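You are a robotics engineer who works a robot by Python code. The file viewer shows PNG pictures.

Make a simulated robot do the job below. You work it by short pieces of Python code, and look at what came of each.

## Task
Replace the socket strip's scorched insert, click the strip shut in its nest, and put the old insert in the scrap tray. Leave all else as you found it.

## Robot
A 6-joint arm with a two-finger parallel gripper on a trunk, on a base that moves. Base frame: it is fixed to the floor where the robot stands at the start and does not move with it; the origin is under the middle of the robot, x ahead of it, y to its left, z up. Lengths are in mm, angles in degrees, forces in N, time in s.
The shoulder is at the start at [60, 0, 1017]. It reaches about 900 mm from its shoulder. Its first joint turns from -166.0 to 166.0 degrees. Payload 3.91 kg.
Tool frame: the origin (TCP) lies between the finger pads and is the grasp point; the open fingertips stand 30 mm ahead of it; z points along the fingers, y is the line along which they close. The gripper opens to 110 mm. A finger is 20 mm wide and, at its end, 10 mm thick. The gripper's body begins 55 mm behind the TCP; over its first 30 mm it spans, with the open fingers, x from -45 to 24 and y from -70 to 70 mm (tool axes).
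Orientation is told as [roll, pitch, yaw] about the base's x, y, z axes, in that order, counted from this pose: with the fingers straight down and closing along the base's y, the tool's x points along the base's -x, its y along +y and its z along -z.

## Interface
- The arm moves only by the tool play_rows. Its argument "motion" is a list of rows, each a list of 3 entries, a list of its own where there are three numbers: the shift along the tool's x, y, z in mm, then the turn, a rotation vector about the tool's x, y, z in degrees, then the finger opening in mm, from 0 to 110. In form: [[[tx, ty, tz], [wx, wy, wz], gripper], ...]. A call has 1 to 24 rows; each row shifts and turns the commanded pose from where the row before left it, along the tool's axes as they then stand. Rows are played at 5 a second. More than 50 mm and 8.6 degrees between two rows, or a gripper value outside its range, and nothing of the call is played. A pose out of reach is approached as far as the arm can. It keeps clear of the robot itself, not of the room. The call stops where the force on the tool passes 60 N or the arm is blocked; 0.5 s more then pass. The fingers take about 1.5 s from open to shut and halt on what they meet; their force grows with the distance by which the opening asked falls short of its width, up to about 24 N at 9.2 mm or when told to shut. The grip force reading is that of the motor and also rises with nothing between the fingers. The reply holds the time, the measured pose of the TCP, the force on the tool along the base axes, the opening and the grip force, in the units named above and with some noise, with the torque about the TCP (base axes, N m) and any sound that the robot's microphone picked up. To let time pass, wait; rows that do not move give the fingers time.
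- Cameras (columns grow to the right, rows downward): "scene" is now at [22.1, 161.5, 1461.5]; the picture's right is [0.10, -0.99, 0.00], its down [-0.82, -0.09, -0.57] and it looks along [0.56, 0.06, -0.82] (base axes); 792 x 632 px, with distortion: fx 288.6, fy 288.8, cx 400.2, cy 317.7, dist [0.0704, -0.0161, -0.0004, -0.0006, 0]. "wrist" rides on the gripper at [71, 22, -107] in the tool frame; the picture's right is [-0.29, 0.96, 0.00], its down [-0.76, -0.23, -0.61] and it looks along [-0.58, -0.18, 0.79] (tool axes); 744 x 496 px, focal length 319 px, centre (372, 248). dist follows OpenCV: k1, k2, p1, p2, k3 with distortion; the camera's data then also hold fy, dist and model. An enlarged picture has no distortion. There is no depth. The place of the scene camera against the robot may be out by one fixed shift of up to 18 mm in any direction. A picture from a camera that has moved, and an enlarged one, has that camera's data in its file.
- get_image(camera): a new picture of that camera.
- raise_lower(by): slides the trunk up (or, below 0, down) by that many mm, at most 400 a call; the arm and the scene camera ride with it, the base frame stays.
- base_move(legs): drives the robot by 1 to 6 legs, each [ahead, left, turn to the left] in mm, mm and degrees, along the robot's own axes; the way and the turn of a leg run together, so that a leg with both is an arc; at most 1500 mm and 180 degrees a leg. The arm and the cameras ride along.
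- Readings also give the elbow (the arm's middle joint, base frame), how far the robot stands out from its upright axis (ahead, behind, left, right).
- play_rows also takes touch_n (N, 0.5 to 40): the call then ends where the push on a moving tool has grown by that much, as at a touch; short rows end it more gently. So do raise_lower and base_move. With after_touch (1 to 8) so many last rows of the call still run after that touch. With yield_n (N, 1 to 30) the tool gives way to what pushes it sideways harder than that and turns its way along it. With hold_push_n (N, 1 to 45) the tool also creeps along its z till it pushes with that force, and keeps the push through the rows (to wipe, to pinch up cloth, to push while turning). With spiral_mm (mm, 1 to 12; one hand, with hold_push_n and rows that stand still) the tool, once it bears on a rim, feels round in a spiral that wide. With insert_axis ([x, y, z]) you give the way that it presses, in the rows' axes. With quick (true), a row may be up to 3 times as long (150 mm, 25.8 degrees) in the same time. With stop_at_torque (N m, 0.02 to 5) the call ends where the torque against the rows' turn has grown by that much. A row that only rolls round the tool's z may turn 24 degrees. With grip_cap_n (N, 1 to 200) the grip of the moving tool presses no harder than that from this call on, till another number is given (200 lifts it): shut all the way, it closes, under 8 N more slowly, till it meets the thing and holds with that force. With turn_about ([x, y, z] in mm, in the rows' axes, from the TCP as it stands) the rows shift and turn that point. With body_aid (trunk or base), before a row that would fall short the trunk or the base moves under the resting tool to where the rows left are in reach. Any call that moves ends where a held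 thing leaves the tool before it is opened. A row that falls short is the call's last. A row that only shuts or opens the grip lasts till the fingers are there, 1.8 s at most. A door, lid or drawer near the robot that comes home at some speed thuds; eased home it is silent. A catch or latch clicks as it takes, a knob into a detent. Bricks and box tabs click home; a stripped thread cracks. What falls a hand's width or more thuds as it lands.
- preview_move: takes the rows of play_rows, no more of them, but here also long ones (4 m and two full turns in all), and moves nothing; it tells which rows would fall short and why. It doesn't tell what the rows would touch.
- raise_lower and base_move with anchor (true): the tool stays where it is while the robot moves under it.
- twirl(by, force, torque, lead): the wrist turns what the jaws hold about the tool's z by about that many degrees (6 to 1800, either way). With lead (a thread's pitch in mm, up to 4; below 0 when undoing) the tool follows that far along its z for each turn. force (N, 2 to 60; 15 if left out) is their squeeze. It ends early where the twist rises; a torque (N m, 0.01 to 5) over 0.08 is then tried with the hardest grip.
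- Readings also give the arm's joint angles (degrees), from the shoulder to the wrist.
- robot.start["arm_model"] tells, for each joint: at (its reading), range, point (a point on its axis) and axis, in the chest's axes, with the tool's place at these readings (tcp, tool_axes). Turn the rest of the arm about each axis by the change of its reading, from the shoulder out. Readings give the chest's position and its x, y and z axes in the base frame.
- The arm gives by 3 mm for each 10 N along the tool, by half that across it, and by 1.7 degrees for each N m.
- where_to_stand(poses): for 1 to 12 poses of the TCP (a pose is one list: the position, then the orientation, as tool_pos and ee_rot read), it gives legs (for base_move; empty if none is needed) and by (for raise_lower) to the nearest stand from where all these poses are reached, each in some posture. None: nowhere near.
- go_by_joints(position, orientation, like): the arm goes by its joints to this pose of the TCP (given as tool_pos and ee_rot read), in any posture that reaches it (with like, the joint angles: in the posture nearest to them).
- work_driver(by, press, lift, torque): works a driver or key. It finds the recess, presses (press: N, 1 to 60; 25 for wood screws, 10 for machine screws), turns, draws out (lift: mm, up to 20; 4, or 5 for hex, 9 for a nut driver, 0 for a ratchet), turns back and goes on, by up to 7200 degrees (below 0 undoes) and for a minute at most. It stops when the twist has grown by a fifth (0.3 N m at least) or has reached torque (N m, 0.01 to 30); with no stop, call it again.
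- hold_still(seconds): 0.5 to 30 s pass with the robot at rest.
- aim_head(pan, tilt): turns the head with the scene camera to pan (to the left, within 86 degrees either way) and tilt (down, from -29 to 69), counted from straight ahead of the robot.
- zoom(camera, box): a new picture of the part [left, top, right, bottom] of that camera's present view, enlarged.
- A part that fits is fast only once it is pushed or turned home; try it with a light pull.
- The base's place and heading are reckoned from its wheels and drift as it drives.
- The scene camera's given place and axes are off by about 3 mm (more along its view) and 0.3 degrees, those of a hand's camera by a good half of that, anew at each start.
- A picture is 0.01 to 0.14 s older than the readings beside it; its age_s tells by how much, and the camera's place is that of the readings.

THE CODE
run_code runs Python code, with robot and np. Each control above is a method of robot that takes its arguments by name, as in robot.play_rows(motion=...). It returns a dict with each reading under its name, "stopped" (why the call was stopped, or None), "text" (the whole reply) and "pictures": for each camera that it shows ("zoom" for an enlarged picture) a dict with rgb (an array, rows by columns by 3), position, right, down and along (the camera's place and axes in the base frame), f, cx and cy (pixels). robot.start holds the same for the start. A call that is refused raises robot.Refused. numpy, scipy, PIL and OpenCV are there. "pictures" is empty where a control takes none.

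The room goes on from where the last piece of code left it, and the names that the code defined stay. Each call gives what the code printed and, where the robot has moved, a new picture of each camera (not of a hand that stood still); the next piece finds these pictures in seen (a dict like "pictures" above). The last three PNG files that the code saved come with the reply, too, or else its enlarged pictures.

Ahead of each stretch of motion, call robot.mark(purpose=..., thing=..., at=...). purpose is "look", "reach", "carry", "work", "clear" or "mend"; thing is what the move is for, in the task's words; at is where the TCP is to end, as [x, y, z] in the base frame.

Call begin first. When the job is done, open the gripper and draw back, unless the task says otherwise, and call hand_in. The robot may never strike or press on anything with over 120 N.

Request:
begin()

```text
The code runs in /workdir/runs/start0.
time_s: 0.0
tool_pos: [441.8, -141.3, 978.3]
ee_rot: [0.0, 0.0, 0.0]
ft_force: [0.1, 0.4, 0.4]
torque: [0.05, -0.02, -0.01]
grip_width: 110.0
finger_force: 0.0
joint angles: [20.4, 24.0, 0.0, 92.9, 0.0, 63.1, -20.4]
elbow: [170.6, -41.9, 1360.3]
trunk travel left (down, up): [-457.0, 133.0]
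robot x, y, heading: [1.3, -1.3, -0.3]
stands out: [494.0, 296.0, 296.0, 296.0]
chest position: [0.5, -1.2, 1016.3]
chest axes: [[1.0, 0.0, -0.0005], [0.0, 1.0, -0.0001], [0.0005, 0.0001, 1.0]]
head pan, tilt: [6.0, 55.5]
at 0 s; pictures: scene, wrist
```

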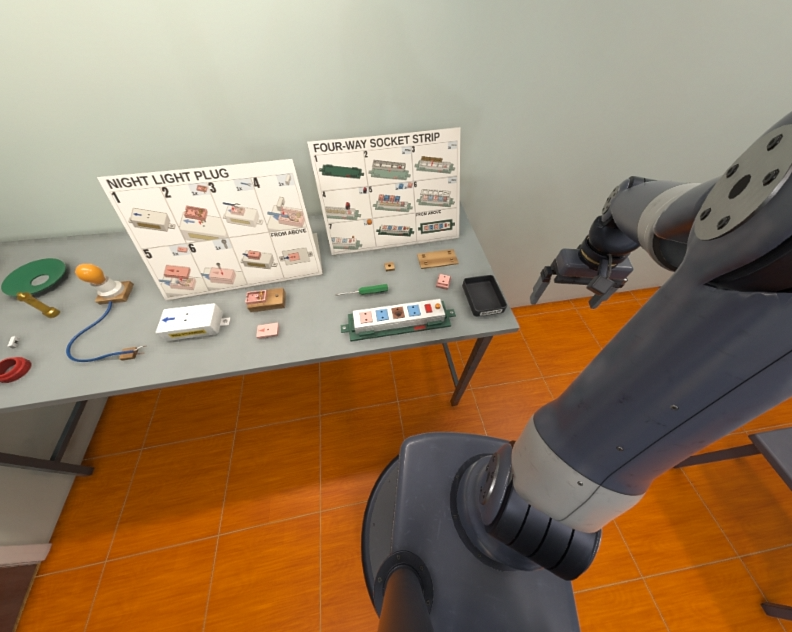

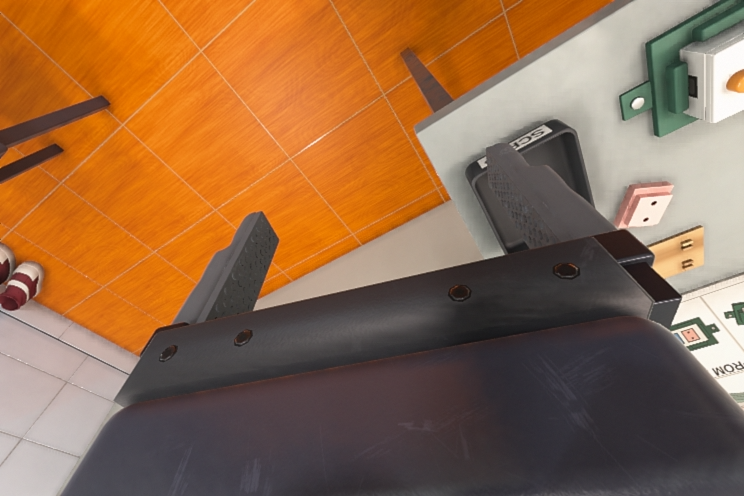

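```python
from PIL import Image
def save(p,name):
    Image.fromarray(p['rgb']).save(name)
def zoom(cam,box,name):
    r=robot.zoom(camera=cam,box=box)
    p=r['pictures']['zoom']; save(p,name); return p
z1=zoom('scene',[300,120,470,260],'z1.png')
z2=zoom('scene',[330,240,520,360],'z2.png')
print({k:v for k,v in z1.items() if k!='rgb'}, z1['rgb'].shape)
print(robot.start.keys())
print(robot.start['arm_model'])
print({k:v for k,v in robot.start['pictures']['scene'].items() if k!='rgb'})
print({k:v for k,v in robot.start['pictures']['wrist'].items() if k!='rgb'})
```

```text
{'position': array([  22.1,  161.5, 1461.5]), 'right': array([ 1.041e-01, -9.946e-01,  1.000e-04]), 'down': array([-0.8199, -0.0859, -0.566 ]), 'along': array([ 0.5629,  0.0588, -0.8244]), 'f': 1351.7, 'cx': 465.4, 'cy': 899.0, 'age_s': 0.048} (632, 792, 3)
dict_keys(['stopped', 'text', 'time_s', 'tool_pos', 'ee_rot', 'ft_force', 'torque', 'grip_width', 'finger_force', 'joint angles', 'elbow', 'trunk travel left (down, up)', 'robot x, y, heading', 'stands out', 'chest position', 'chest axes', 'head pan, tilt', 'pictures', 'arm_model'])
{'at': [20.38, 23.97, 0.0, 92.9, 0.0, 63.13, -20.38], 'range': [[-164.0, 164.0], [-84.0, 118.0], [0.0, 0.0], [2.0, 152.0], [-164.0, 164.0], [-115.0, 115.0], [-172.0, 172.0]], 'point': [[59.5, -0.1, -165.4], [59.5, -0.2, 0.2], [101.0, -15.6, 100.0], [172.2, -42.2, 345.0], [249.4, -70.8, 269.7], [440.6, -141.8, 166.6], [440.6, -141.8, 96.6]], 'axis': [[0.0005, 0.0001, -1.0], [0.3482, 0.9374, 0.0003], [0.0, 0.0, 0.0], [0.3482, 0.9374, 0.0003], [0.8365, -0.3105, -0.4515], [0.3482, 0.9374, 0.0003], [0.0005, 0.0001, -1.0]], 'slides': [False, False, False, False, False, False, False], 'tcp': [440.7, -141.7, -38.4], 'tool_axes': [[-1.0, -0.0001, -0.0005], [-0.0001, 1.0, 0.0001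], [0.0005, 0.0001, -1.0]]}
{'position': array([  22.1,  161.5, 1461.5]), 'right': array([ 1.041e-01, -9.946e-01,  1.000e-04]), 'down': array([-0.8199, -0.0859, -0.566 ]), 'along': array([ 0.5629,  0.0588, -0.8244]), 'f': 288.6, 'cx': 400.2, 'cy': 317.7, 'fy': 288.8, 'dist': array([ 0.0704, -0.0161, -0.0004, -0.0006,  0.    ]), 'model': 'radial', 'age_s': 0.048}
{'position': array([ 370.3, -119. , 1085.9]), 'right': array([0.2906, 0.9568, 0.    ]), 'down': array([ 0.7604, -0.231 ,  0.607 ]), 'along': array([ 0.5808, -0.1765, -0.7947]), 'f': 319.4, 'cx': 372.0, 'cy': 248.0, 'age_s': 0.038}
at 0 s; pictures: z1.png, z2.png
```

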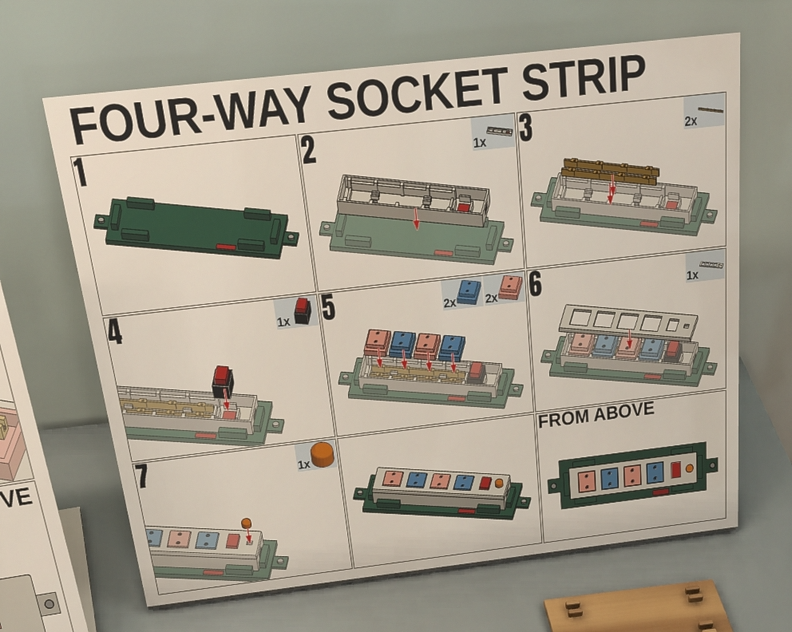

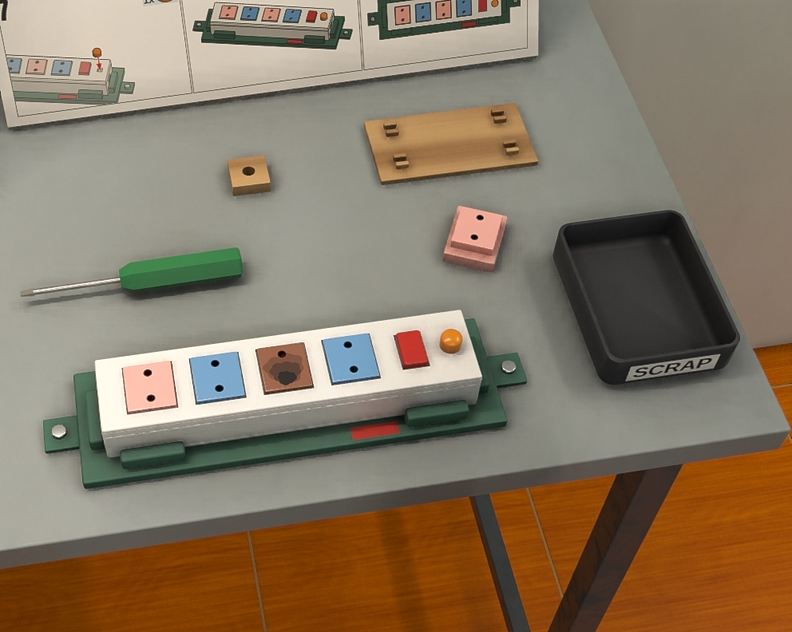

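```python
a=zoom('scene',[360,140,420,188],'a.png')
b=zoom('scene',[410,135,466,180],'b.png')
c=zoom('scene',[408,172,464,217],'c.png')
```

```text
at 0 s; pictures: a.png, b.png, c.png
```

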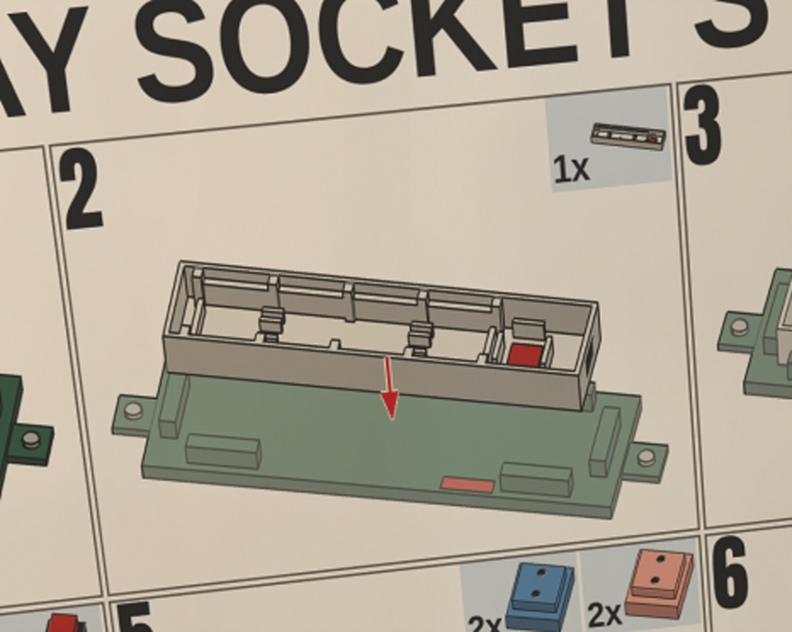

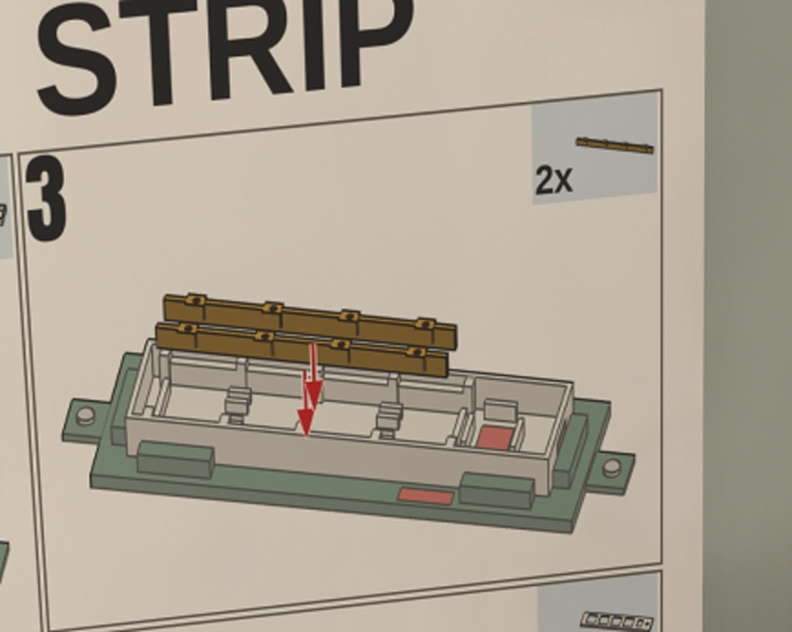

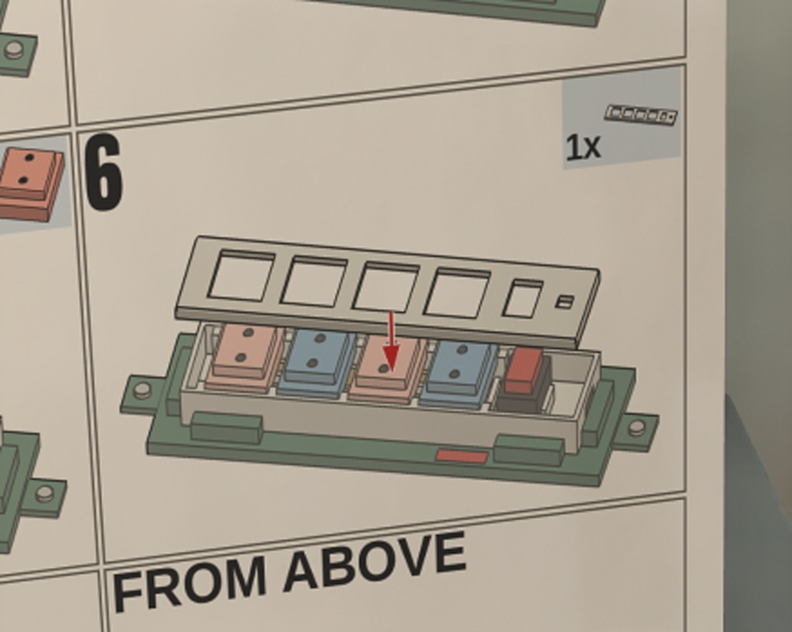

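```python
a=zoom('scene',[405,285,465,340],'a.png')
b=zoom('scene',[335,295,400,347],'b.png')
c=zoom('wrist',[600,0,744,150],'c.png')
```

```text
at 0 s; pictures: a.png, b.png, c.png
```

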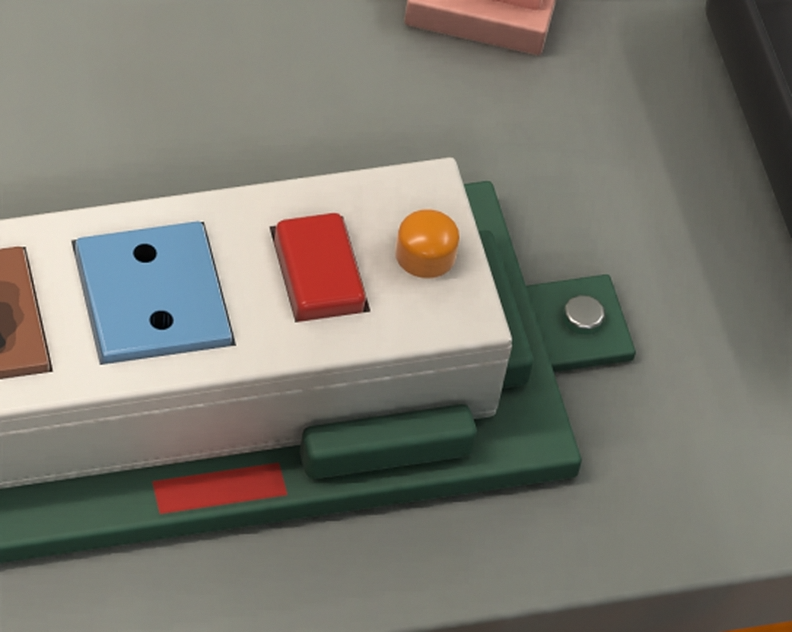

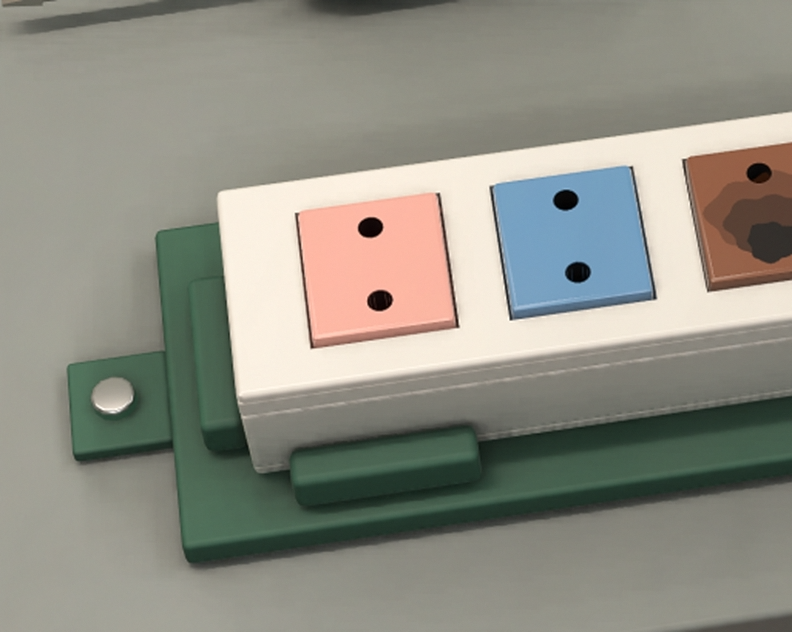

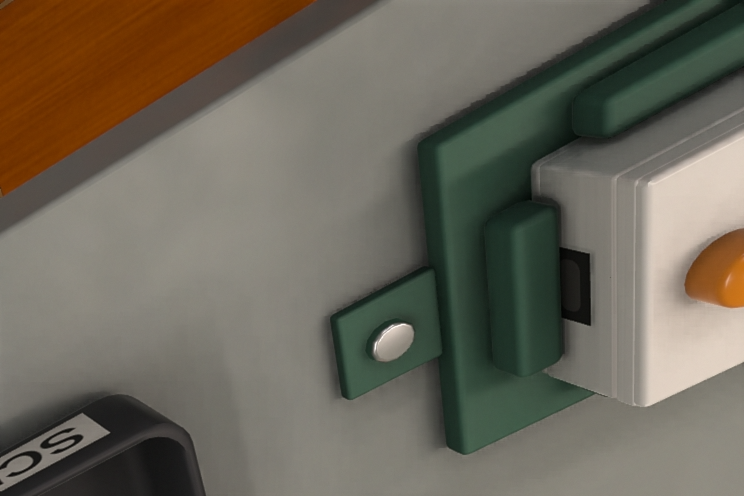

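```python
a=zoom('scene',[362,178,418,222],'a.png')
b=zoom('scene',[320,185,376,229],'b.png')
c=zoom('scene',[324,212,380,256],'c.png')
```

```text
at 0 s; pictures: a.png, b.png, c.png
```

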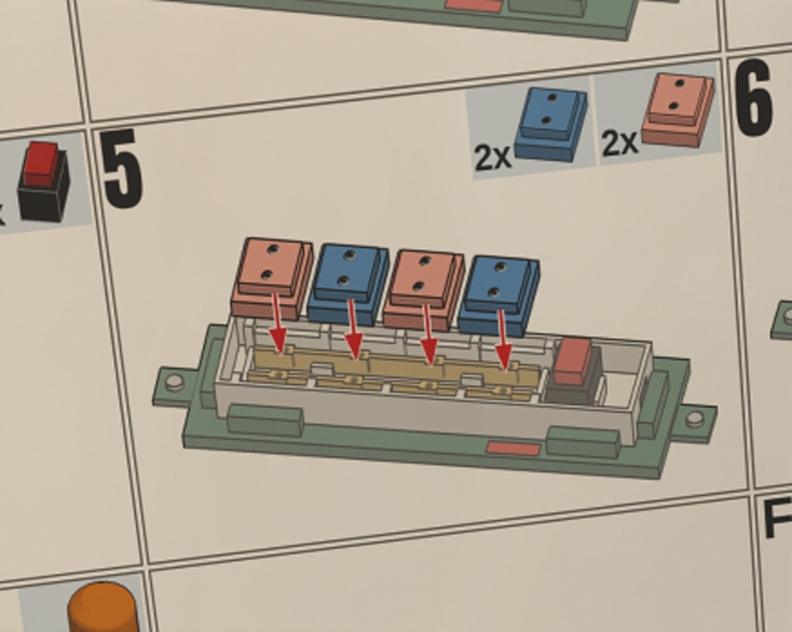

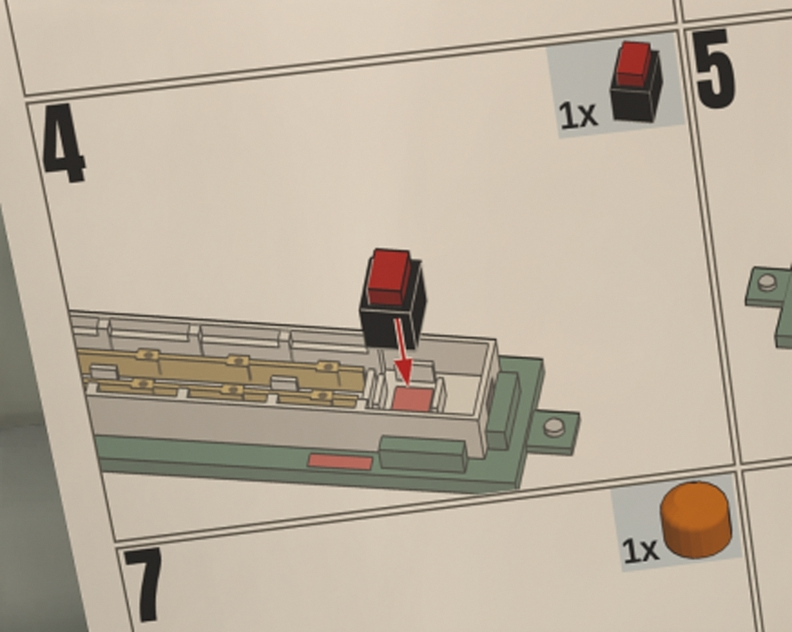

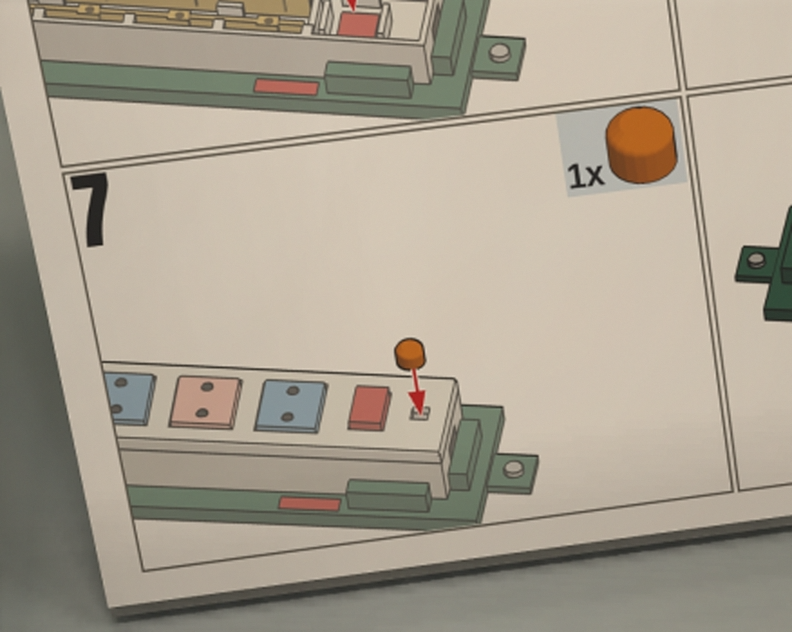

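```python
a=zoom('scene',[410,244,470,292],'a.png')
b=zoom('scene',[330,255,400,310],'b.png')
c=zoom('wrist',[590,160,730,290],'c.png')
```

```text
at 0 s; pictures: a.png, b.png, c.png
```

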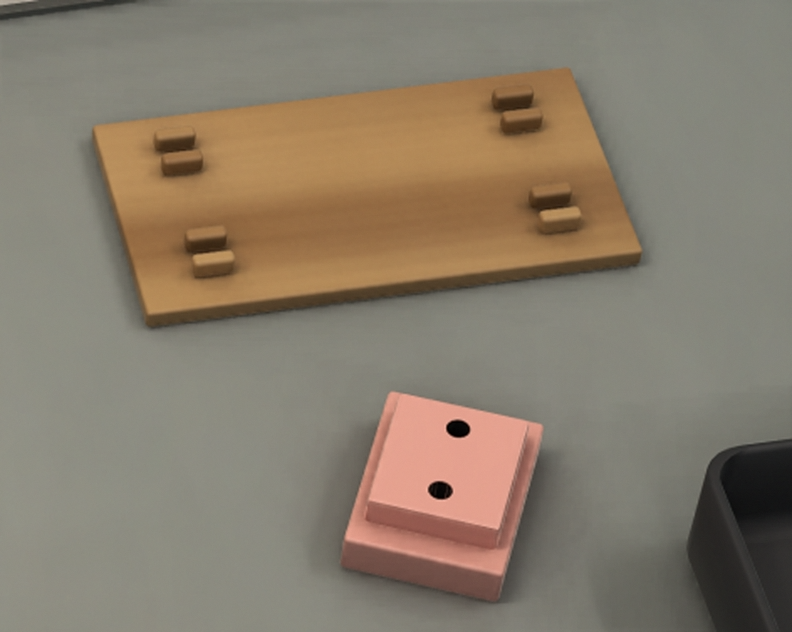

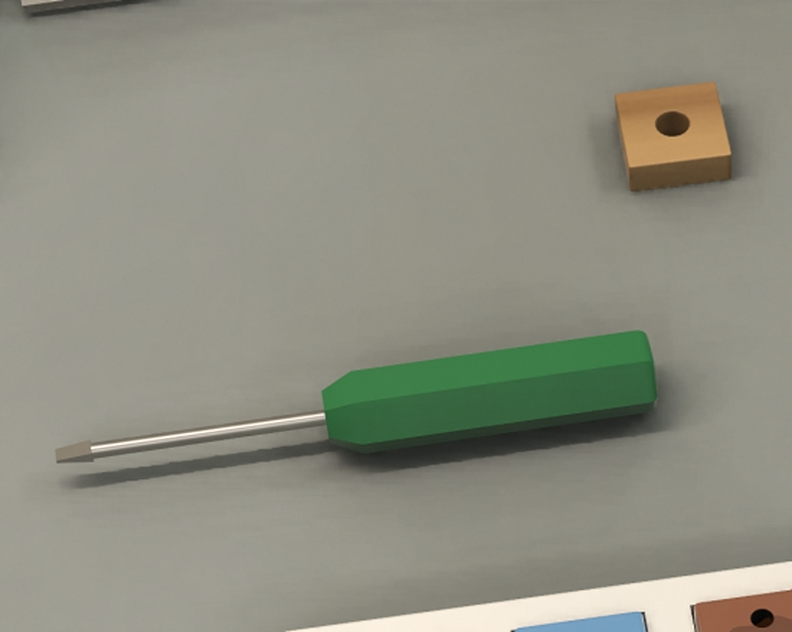

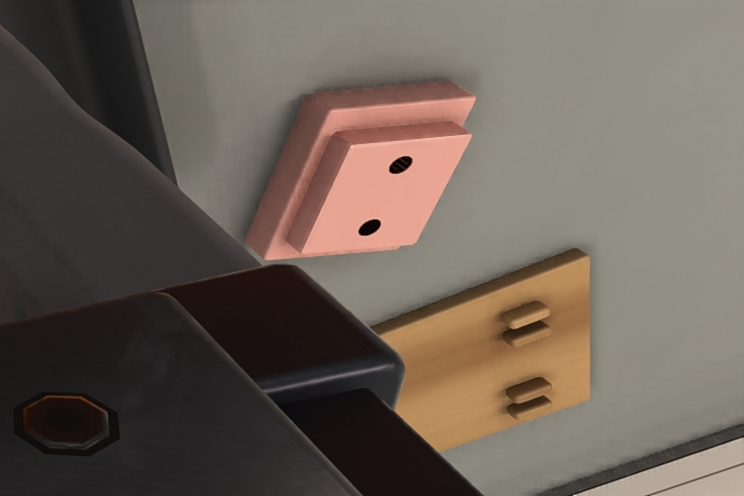

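```python
a=zoom('scene',[370,205,466,255],'a.png')
b=zoom('scene',[90,150,330,350],'b.png')
c=zoom('scene',[310,145,370,193],'c.png')
```

```text
at 0 s; pictures: a.png, b.png, c.png
```

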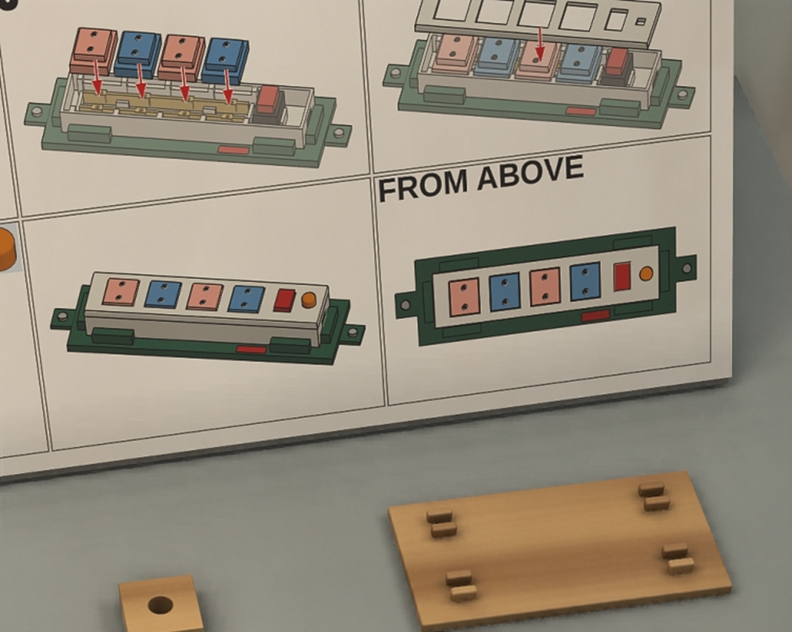

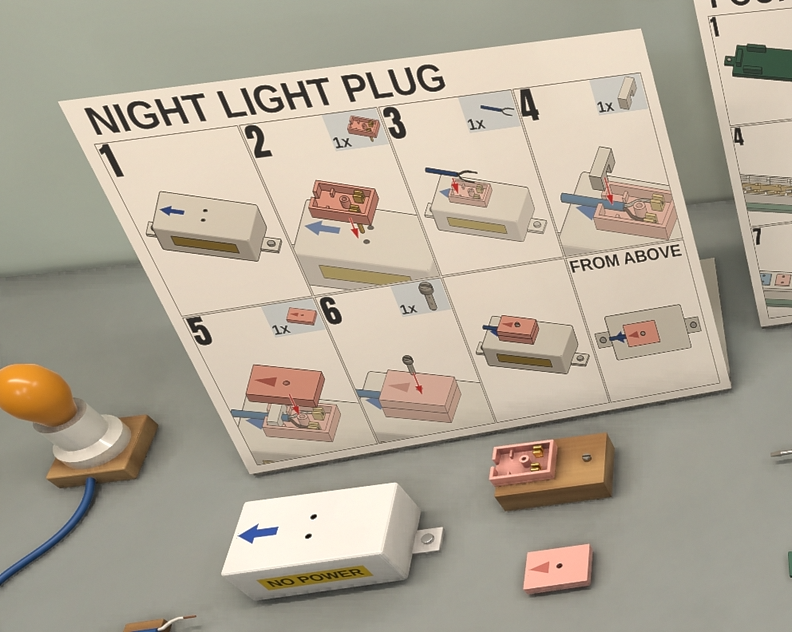

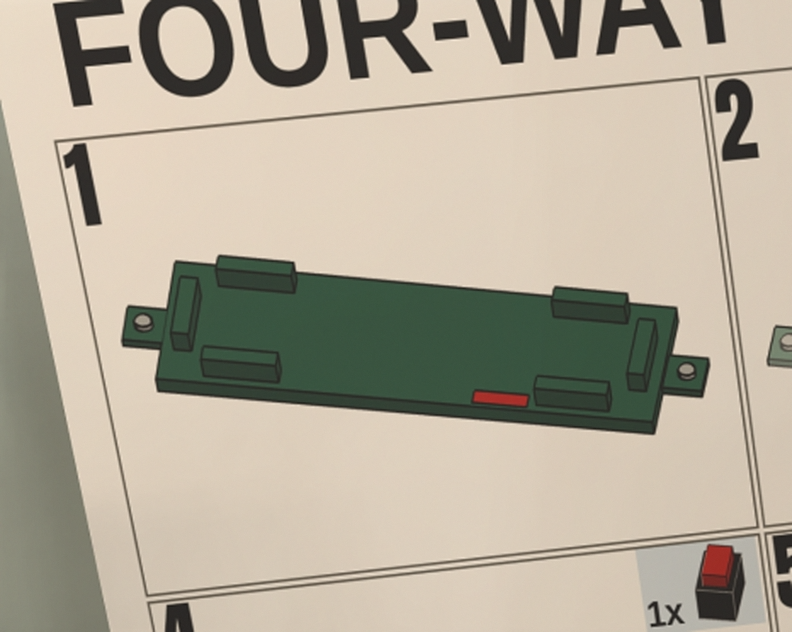

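```python
import cv2
from scipy.spatial.transform import Rotation as Rot
def ray(p,u,v):
    if 'dist' in p and p.get('dist') is not None:
        K=np.array([[p['f'],0,p['cx']],[0,p.get('fy',p['f']),p['cy']],[0,0,1]])
        x,y=cv2.undistortPoints(np.array([[[u,v]]],float),K,np.array(p['dist'],float))[0,0]
    else:
        x=(u-p['cx'])/p['f']; y=(v-p['cy'])/p['f']
    d=np.array(p['along'])+x*np.array(p['right'])+y*np.array(p['down'])
    return np.array(p['position'],float), d/np.linalg.norm(d)
def onz(p,u,v,z):
    o,d=ray(p,u,v); return o+d*(z-o[2])/d[2]
def tri(*obs):
    A=np.zeros((3,3));b=np.zeros(3);rs=[]
    for p,u,v in obs:
        o,d=ray(p,u,v);M=np.eye(3)-np.outer(d,d);A+=M;b+=M@o;rs.append((o,M))
    X=np.linalg.solve(A,b)
    return X,[round(float(np.linalg.norm(M@(X-o))),2) for o,M in rs]
def proj(p,X):
    d=np.array(X,float)-p['position']; z=d@p['along']
    return np.stack([p['cx']+p['f']*(d@p['right'])/z, p['cy']+p['f']*(d@p['down'])/z],-1)
np.set_printoptions(precision=2,suppress=True)
sR=zoom('scene',[405,285,465,340],'a.png')
wR=zoom('wrist',[600,0,744,150],'c.png')
sI=zoom('scene',[410,244,470,292],'a.png')
wI=zoom('wrist',[590,160,730,290],'c.png')
sL=zoom('scene',[335,295,400,347],'b.png')
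print('screw',tri((sR,585,312),(wR,394,342)))
print('cover FR',tri((sR,510,343),(wR,648,181)))
print('cover BR',tri((sR,455,158),(wR,643,405)))
print('nest FR',tri((sR,579,461),(wR,432,143)))
print('hole near',tri((sI,440,490),(wI,400,165)))
print('hole far',tri((sI,458,428),(wI,369,227)))
print('board',tri((sI,147,316),(wI,590,258)))
wz=zoom('wrist',[670,30,744,130],'c.png')
sz=zoom('scene',[425,300,460,328],'a.png')
```

```text
screw (array([495.69,  68.59, 811.87]), [2.64, 2.64])
cover FR (array([463.03,  89.94, 842.79]), [2.23, 2.23])
cover BR (array([513.49, 103.88, 842.94]), [3.43, 3.43])
nest FR (array([453.18,  69.39, 811.15]), [2.78, 2.78])
hole near (array([596.29,  94.77, 820.52]), [4.31, 4.31])
hole far (array([614.8 ,  91.28, 820.47]), [4.66, 4.66])
board (array([656.39, 163.13, 806.19]), [4.37, 4.37])
at 0 s; pictures: b.png, c.png, a.png
```

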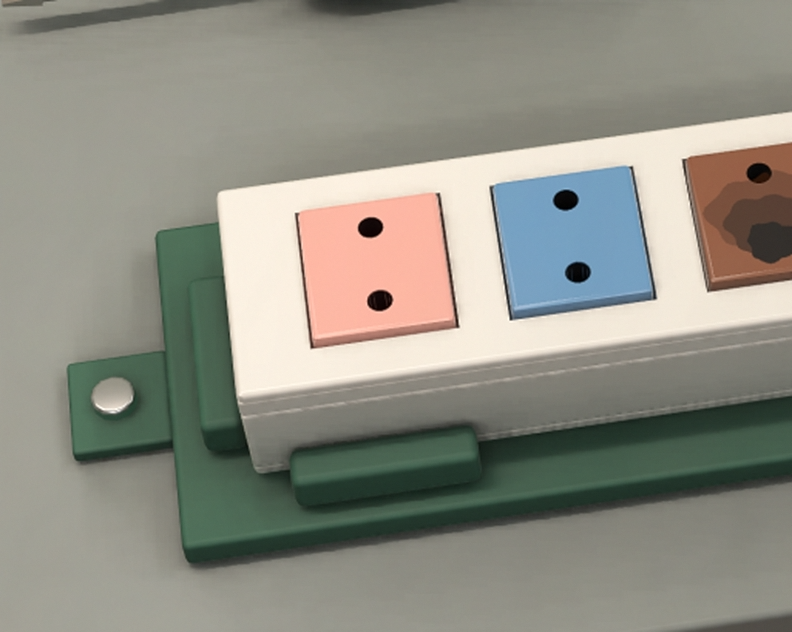

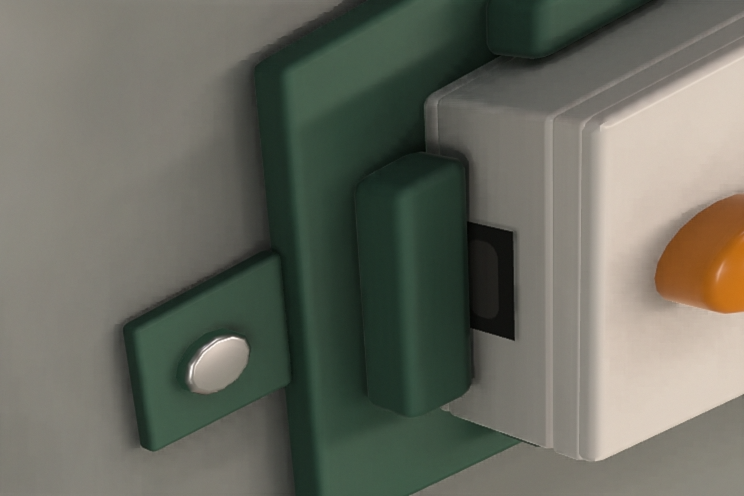

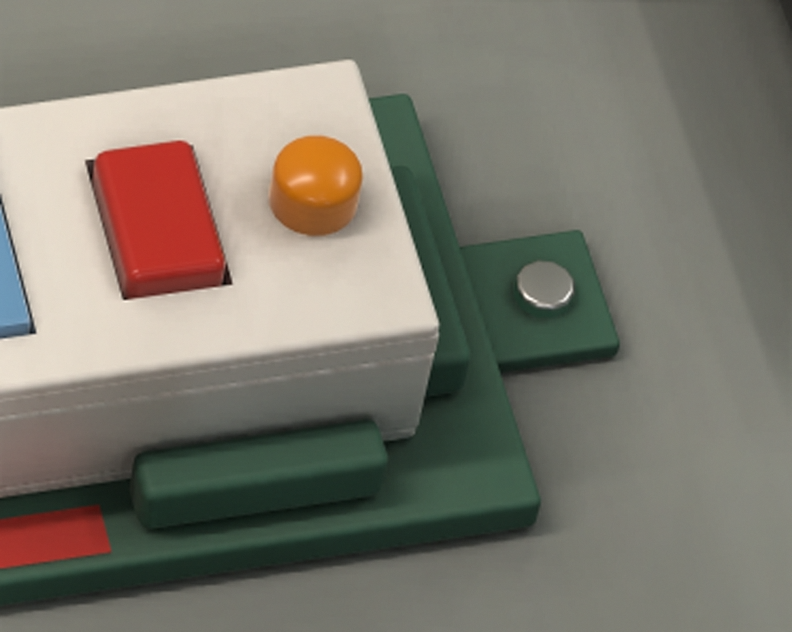

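```python
R0=np.diag([-1.,1,-1])
def Rof(rpy): return Rot.from_euler('xyz',rpy,degrees=True).as_matrix()@R0
def rpyof(R): return Rot.from_matrix(R@R0.T).as_euler('xyz',degrees=True)
rs=[robot.get_image(camera='wrist') for i in range(4)]
print(rs[0].keys())
for r in rs: print(r.get('tool_pos'),r.get('ee_rot'),r['pictures']['wrist']['position'],r['pictures']['wrist']['along']*100, r.get('time_s'))
w0=rs[0]['pictures']['wrist']
sG=zoom('scene',[520,245,630,325],'a.png')
P0=np.array(robot.start['tool_pos']);Rt=Rof(robot.start['ee_rot'])
im=sG['rgb'].copy()
for sx in(-10,10):
    for sy in(-65,-55,55,65):
        uv=proj(sG,P0+Rt@np.array([sx,sy,30]));print(sx,sy,uv);cv2.circle(im,tuple(int(round(k)) for k in uv),2,(255,0,0),-1)
Image.fromarray(im).save('a.png')
sT=zoom('scene',[230,215,530,400],'b.png')
def ortho(p,z,x0,x1,y0,y1,s,grid=50):
    xs=np.arange(x1,x0,-1/s);ys=np.arange(y1,y0,-1/s)
    Y,X=np.meshgrid(ys,xs);uv=proj(p,np.stack([X,Y,np.full_like(X,z)],-1)).astype(np.float32)
    im=cv2.remap(p['rgb'],uv[...,0],uv[...,1],cv2.INTER_CUBIC)
    if grid:
        for x in np.arange(np.ceil(x0/grid)*grid,x1,grid):
            v=int(round((x1-x)*s));cv2.line(im,(0,v),(im.shape[1],v),(255,255,0),1);cv2.putText(im,str(int(x)),(2,v-2),0,0.4,(255,255,0))
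        for y in np.arange(np.ceil(y0/grid)*grid,y1,grid):
            u=int(round((y1-y)*s));cv2.line(im,(u,0),(u,im.shape[0]),(255,255,0),1);cv2.putText(im,str(int(y)),(u+2,12),0,0.4,(255,255,0))
    return im
Image.fromarray(ortho(sT,803,280,800,-100,650,1.4)).save('b.png')
im=w0['rgb'].copy()
for sx in(-10,10):
    for sy in(-65,-55,55,65):
        uv=proj(w0,P0+Rt@np.array([sx,sy,30]));cv2.circle(im,tuple(int(round(k)) for k in uv),1,(255,0,0),-1)
Image.fromarray(im).resize((1488,992)).save('c.png')
```

```text
dict_keys(['stopped', 'text', 'taken', 'pictures'])
None None [ 370.3 -119.  1085.9] [ 58.08 -17.65 -79.47] None
None None [ 370.3 -119.  1085.9] [ 58.08 -17.65 -79.47] None
None None [ 370.3 -119.  1085.9] [ 58.08 -17.65 -79.47] None
None None [ 370.3 -119.  1085.9] [ 58.08 -17.65 -79.47] None
-10 -65 [503.06 457.62]
-10 -55 [467.85 454.79]
-10 55 [ 84.74 423.93]
-10 65 [ 50.29 421.15]
10 -65 [520.79 512.77]
10 -55 [484.93 509.84]
10 55 [ 94.9  477.88]
10 65 [ 59.84 475.  ]
at 0 s; pictures: a.png, b.png, c.png
```

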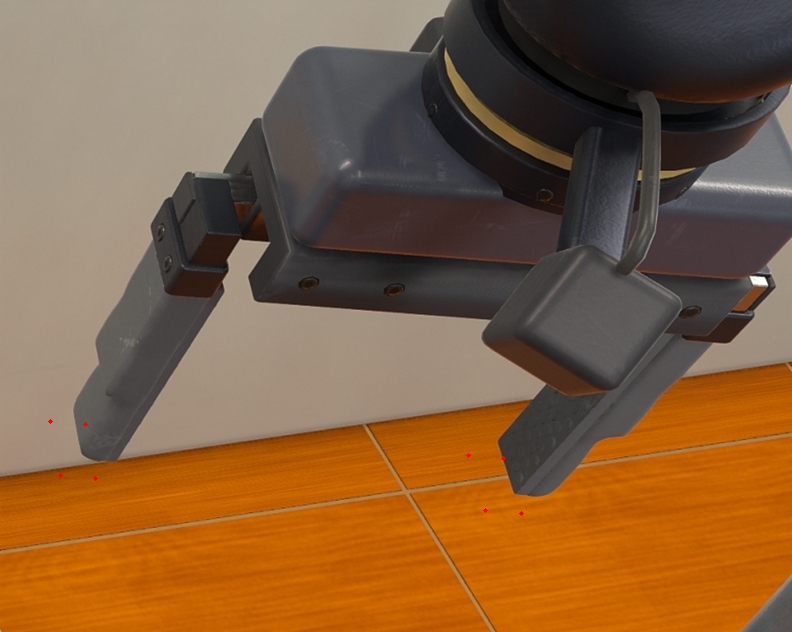

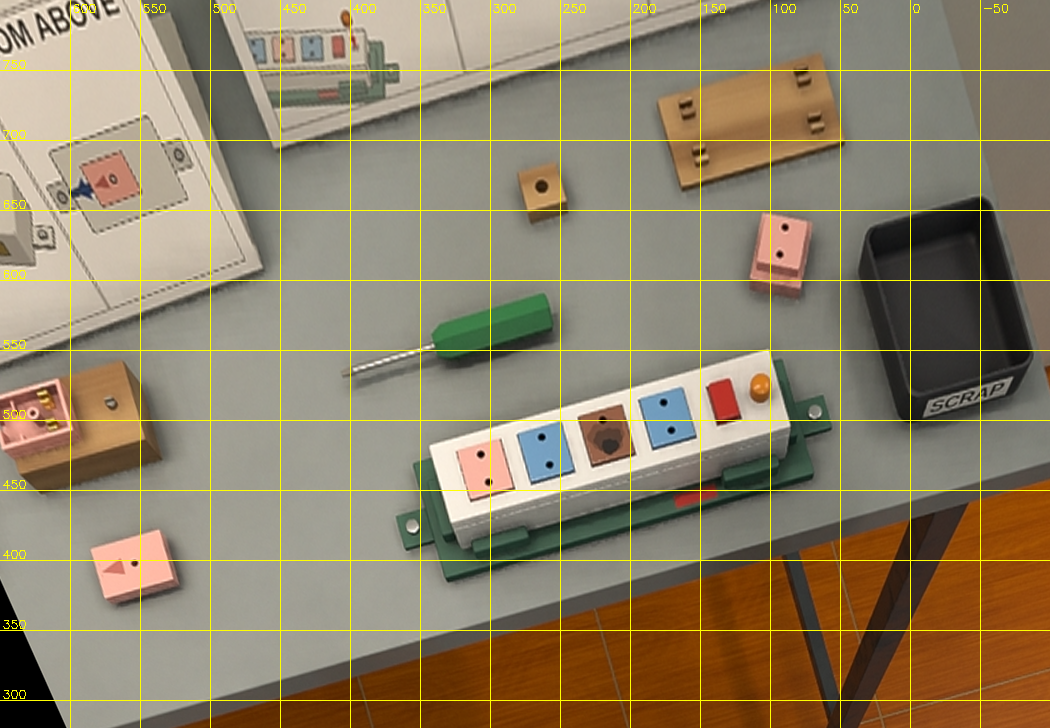

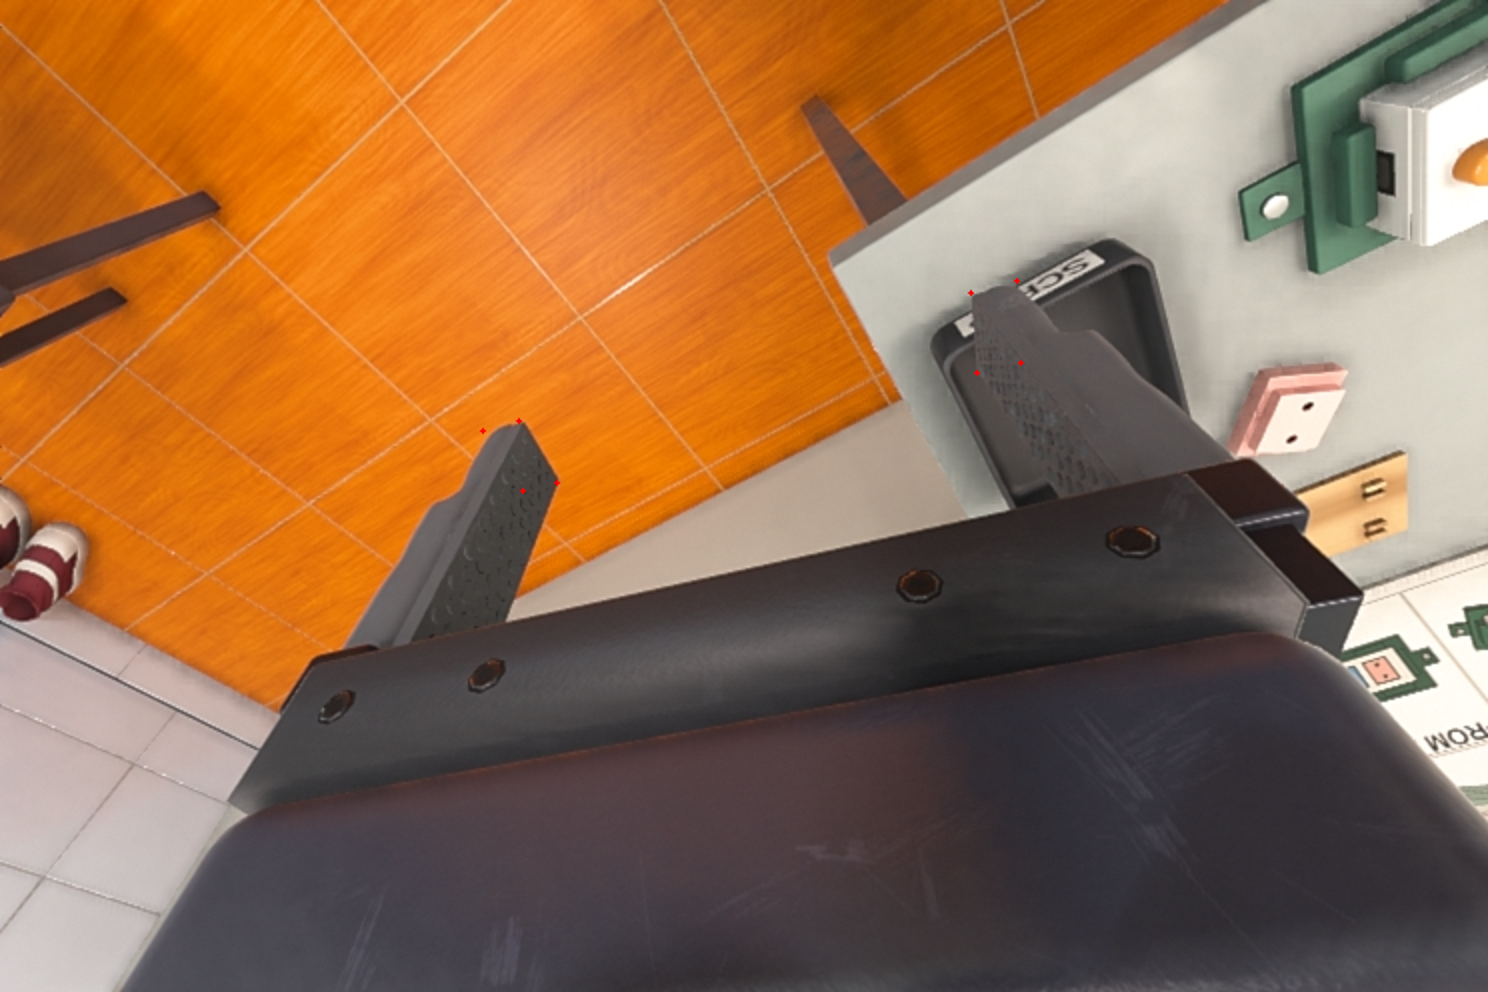

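```python
from scipy.optimize import least_squares
def adj(p,x):
    q=dict(p);Rr=Rot.from_rotvec(np.radians(x[3:6])).as_matrix()
    q['position']=np.array(p['position'])+x[:3]
    for k in('right','down','along'): q[k]=Rr@np.array(p[k])
    return q
pairs=[((sR,585,312),(wR,394,342)),((sR,510,343),(wR,648,181)),((sR,455,158),(wR,643,405)),((sR,579,461),(wR,432,143)),((sI,440,490),(wI,400,165)),((sI,458,428),(wI,369,227)),((sI,147,316),(wI,590,258)),((sI,367,501),(wI,471,134)),((sI,499,528),(wI,351,146))]
known=[((-10,-55,30),(498,441)),((10,-55,30),(515,493)),((10,55,30),(119,460))]
def res(x):
    r=[]
    for (s,u,v),w in pairs:
        o1,d1=ray(adj(s,x),u,v);o2,d2=ray(*w);n=np.cross(d1,d2);r.append((o1-o2)@n/np.linalg.norm(n)/0.7)
    for t,uv in known:
        r+=list((proj(adj(sG,x),P0+Rt@np.array(t))-uv)/2)
    r+=list(x[:3]/10)+list(x[3:]/0.3)
    return np.array(r)
sol=least_squares(res,np.zeros(6));SX=sol.x;print(SX,sol.fun)
for (s,u,v),w in pairs: print(tri((adj(s,SX),u,v),w))
zc=tri((adj(sR,SX),510,343),(wR,648,181))[0][2]
C=[onz(adj(s,SX),u,v,zc) for s,u,v in [(sR,511,344),(sR,456,157),(sL,217,191),(sL,238,400)]]
print(np.array(C), np.mean(C,0))
print([np.linalg.norm(C[i]-C[i-1]) for i in range(4)])
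d=C[3]-C[0];print(np.degrees(np.arctan2(-d[0],d[1])));d=C[2]-C[1];print(np.degrees(np.arctan2(-d[0],d[1])))
for s,u,v in [(sL,370,227),(sL,380,300),(sL,565,200),(sL,578,272),(sL,759,172),(sR,145,253),(sR,161,320)]: print(onz(adj(s,SX),u,v,zc+2))
sM=zoom('scene',[372,296,424,338],'a.png')
sN=zoom('scene',[343,305,378,337],'b.png')
```

```text
[ 3.41  2.62 -8.02 -0.15  0.4   0.23] [-0.67 -1.47  0.14  1.16  0.58  1.11 -1.07  0.3   0.6  -0.12 -1.28  0.04
  0.64  0.12  0.09  0.34  0.26 -0.8  -0.49  1.32  0.77]
(array([496.45,  72.41, 803.51]), [0.24, 0.24])
(array([462.88,  93.81, 835.88]), [0.52, 0.52])
(array([513.67, 107.71, 836.01]), [0.05, 0.05])
(array([453.29,  73.17, 803.14]), [0.41, 0.41])
(array([597.36,  98.47, 812.82]), [0.2, 0.2])
(array([616.02,  94.93, 812.73]), [0.39, 0.39])
(array([656.33, 166.55, 799.53]), [0.38, 0.38])
(array([593.41, 114.34, 811.79]), [0.1, 0.1])
(array([587.59,  85.32, 812.98]), [0.21, 0.21])
[[462.02  93.47 835.88]
 [514.16 107.48 835.88]
 [449.1  333.85 835.88]
 [397.28 318.93 835.88]] [455.64 213.43 835.88]
[np.float64(234.57216212263154), np.float64(53.98959668140251), np.float64(235.52775078580368), np.float64(53.92213750829618)]
16.021391188109774
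16.035896596881813
[442.02 298.96 837.88]
[423.78 293.59 837.88]
[453.57 258.6  837.88]
[435.39 253.18 837.88]
[465.49 218.05 837.88]
[476.87 177.73 837.88]
[458.56 172.57 837.88]
at 0 s; pictures: a.png, b.png
```

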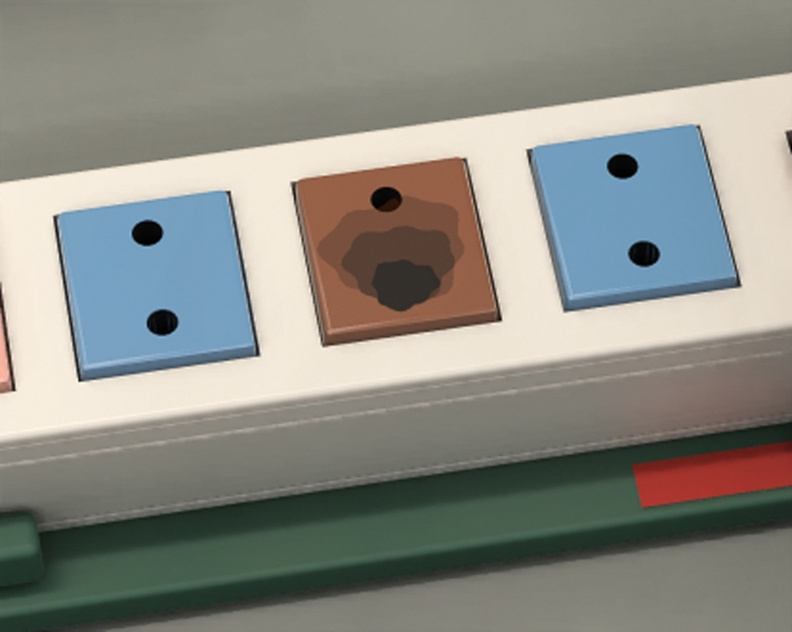

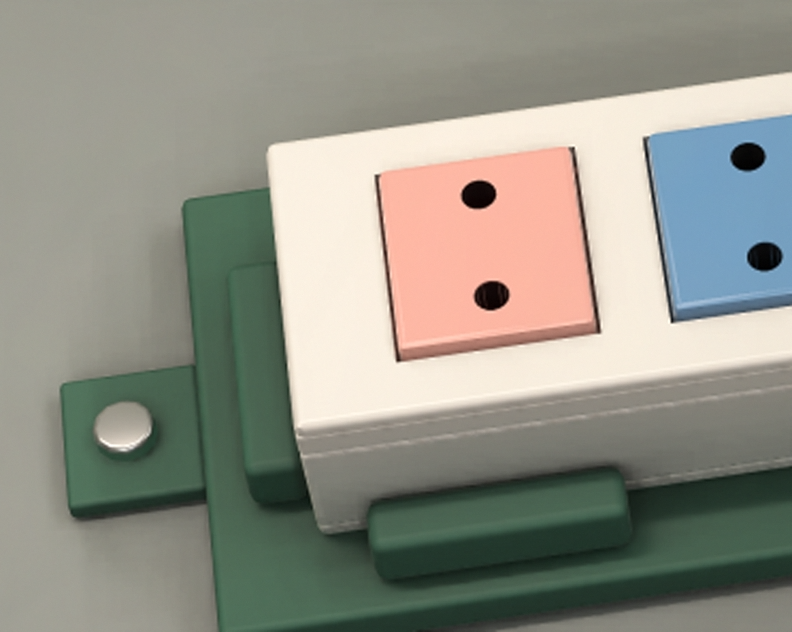

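```python
from scipy.spatial.transform import Slerp
cur={'P':np.array(robot.start['tool_pos'],float),'R':Rof(robot.start['ee_rot']),'g':110.}
last=robot.start
def Ry(yaw): return Rof([0,0,yaw])
def rows_from(poses):
    rows=[];P=cur['P'].copy();R=cur['R'].copy()
    for Pn,Rn,g in poses:
        rows.append([[float(k) for k in R.T@(Pn-P)],[float(k) for k in Rot.from_matrix(R.T@Rn).as_rotvec(degrees=True)],float(g)])
        P,R=Pn,Rn
    return rows
def path(pts,R1=None,g=None,vmax=40,wmax=7.5,rnd=25,rwin=(0,1),gwin=(0,1),nmin=2):
    pts=[cur['P']]+[np.array(p,float) for p in pts]
    R1=cur['R'] if R1 is None else R1; g=cur['g'] if g is None else g
    dense=[pts[0]]
    for i in range(1,len(pts)-1):
        a,b,c=pts[i-1:i+2];la=np.linalg.norm(b-a);lc=np.linalg.norm(c-b)
        p0=b+(a-b)/la*min(rnd,la/2);p2=b+(c-b)/lc*min(rnd,lc/2)
        dense+=[(1-t)**2*p0+2*t*(1-t)*b+t*t*p2 for t in np.linspace(0,1,12)]
    dense.append(pts[-1]);dense=np.array(dense)
    S=np.r_[0,np.cumsum(np.linalg.norm(np.diff(dense,axis=0),axis=1)+1e-9)];L=S[-1]
    ang=np.degrees(Rot.from_matrix(cur['R'].T@R1).magnitude())
    n=int(max(nmin,np.ceil(1.34*max(L/vmax,ang/wmax/(rwin[1]-rwin[0])))))
    sl=Slerp([0,1],Rot.from_matrix([cur['R'],R1]));out=[];a=0.25
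    for t in np.arange(1,n+1)/n:
        s=(t*t/(2*a) if t<a else (t-a/2 if t<1-a else 1-a-(1-t)**2/(2*a)))/(1-a)
        P=np.array([np.interp(s*L,S,dense[:,k]) for k in range(3)])
        fr=np.clip((s-rwin[0])/(rwin[1]-rwin[0]),0,1);fg=np.clip((s-gwin[0])/(gwin[1]-gwin[0]),0,1)
        out.append((P,sl(fr).as_matrix(),cur['g']+(g-cur['g'])*fg))
    return out
def show(r):
    print('t',r['time_s'],'pos',r['tool_pos'],'rot',r['ee_rot'],'F',r['ft_force'],'T',r['torque'],'w',r['grip_width'],'ff',r['finger_force'],'stop',r['stopped'])
    std=('time_s','tool_pos','ee_rot','ft_force','torque','grip_width','finger_force','joint angles','elbow','trunk travel','robot x','stands out','chest','head pan')
    for l in r['text'].splitlines():
        if not l.startswith(std): print('   >',l)
def play(poses,**kw):
    global last
    for i in range(0,len(poses),24):
        ch=poses[i:i+24]
        r=robot.play_rows(motion=rows_from(ch),**kw);last=r
        if r['stopped'] or 'hold_push_n' in kw or 'yield_n' in kw:
            cur.update(P=np.array(r['tool_pos'],float),R=Rof(r['ee_rot']),g=ch[-1][2]);show(r);return r
        cur.update(P=ch[-1][0].copy(),R=ch[-1][1].copy(),g=ch[-1][2])
    show(r);print('   cmd',cur['P'],rpyof(cur['R']),'err',np.array(r['tool_pos'])-cur['P'])
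    return r
YAW=16.03-90
tgt=[455.6,213.4,925]
ps=path([[452,150,960],tgt],Ry(YAW),72,rnd=80)
print(len(ps),robot.preview_move(motion=rows_from(ps))['text'])
robot.mark(purpose='reach',thing="socket strip's cover",at=[455.6,213.4,860])
r=play(ps)
print(r['joint angles'],r['chest position'],r['robot x, y, heading'],r['pictures'].keys())
```

```text
14 every row is in reach
t 4.0 pos [453.2, 212.5, 924.6] rot [-0.1, 0.1, -74.0] F [0.0, 0.1, -0.9] T [-0.02, -0.01, 0.0] w 74.0 ff 0.1 stop None
   > joints allow a turn about the tool's z of: [70.0, -270.0]
   cmd [455.6 213.4 925. ] [  0.     0.   -73.97] err [-2.4 -0.9 -0.4]
[-28.2, 34.2, 0.0, 88.1, 0.2, 57.8, 102.2] [-0.1, 0.3, 1017.5] [1.3, -1.3, -0.3] dict_keys([])
at 4 s; pictures: scene, wrist
```

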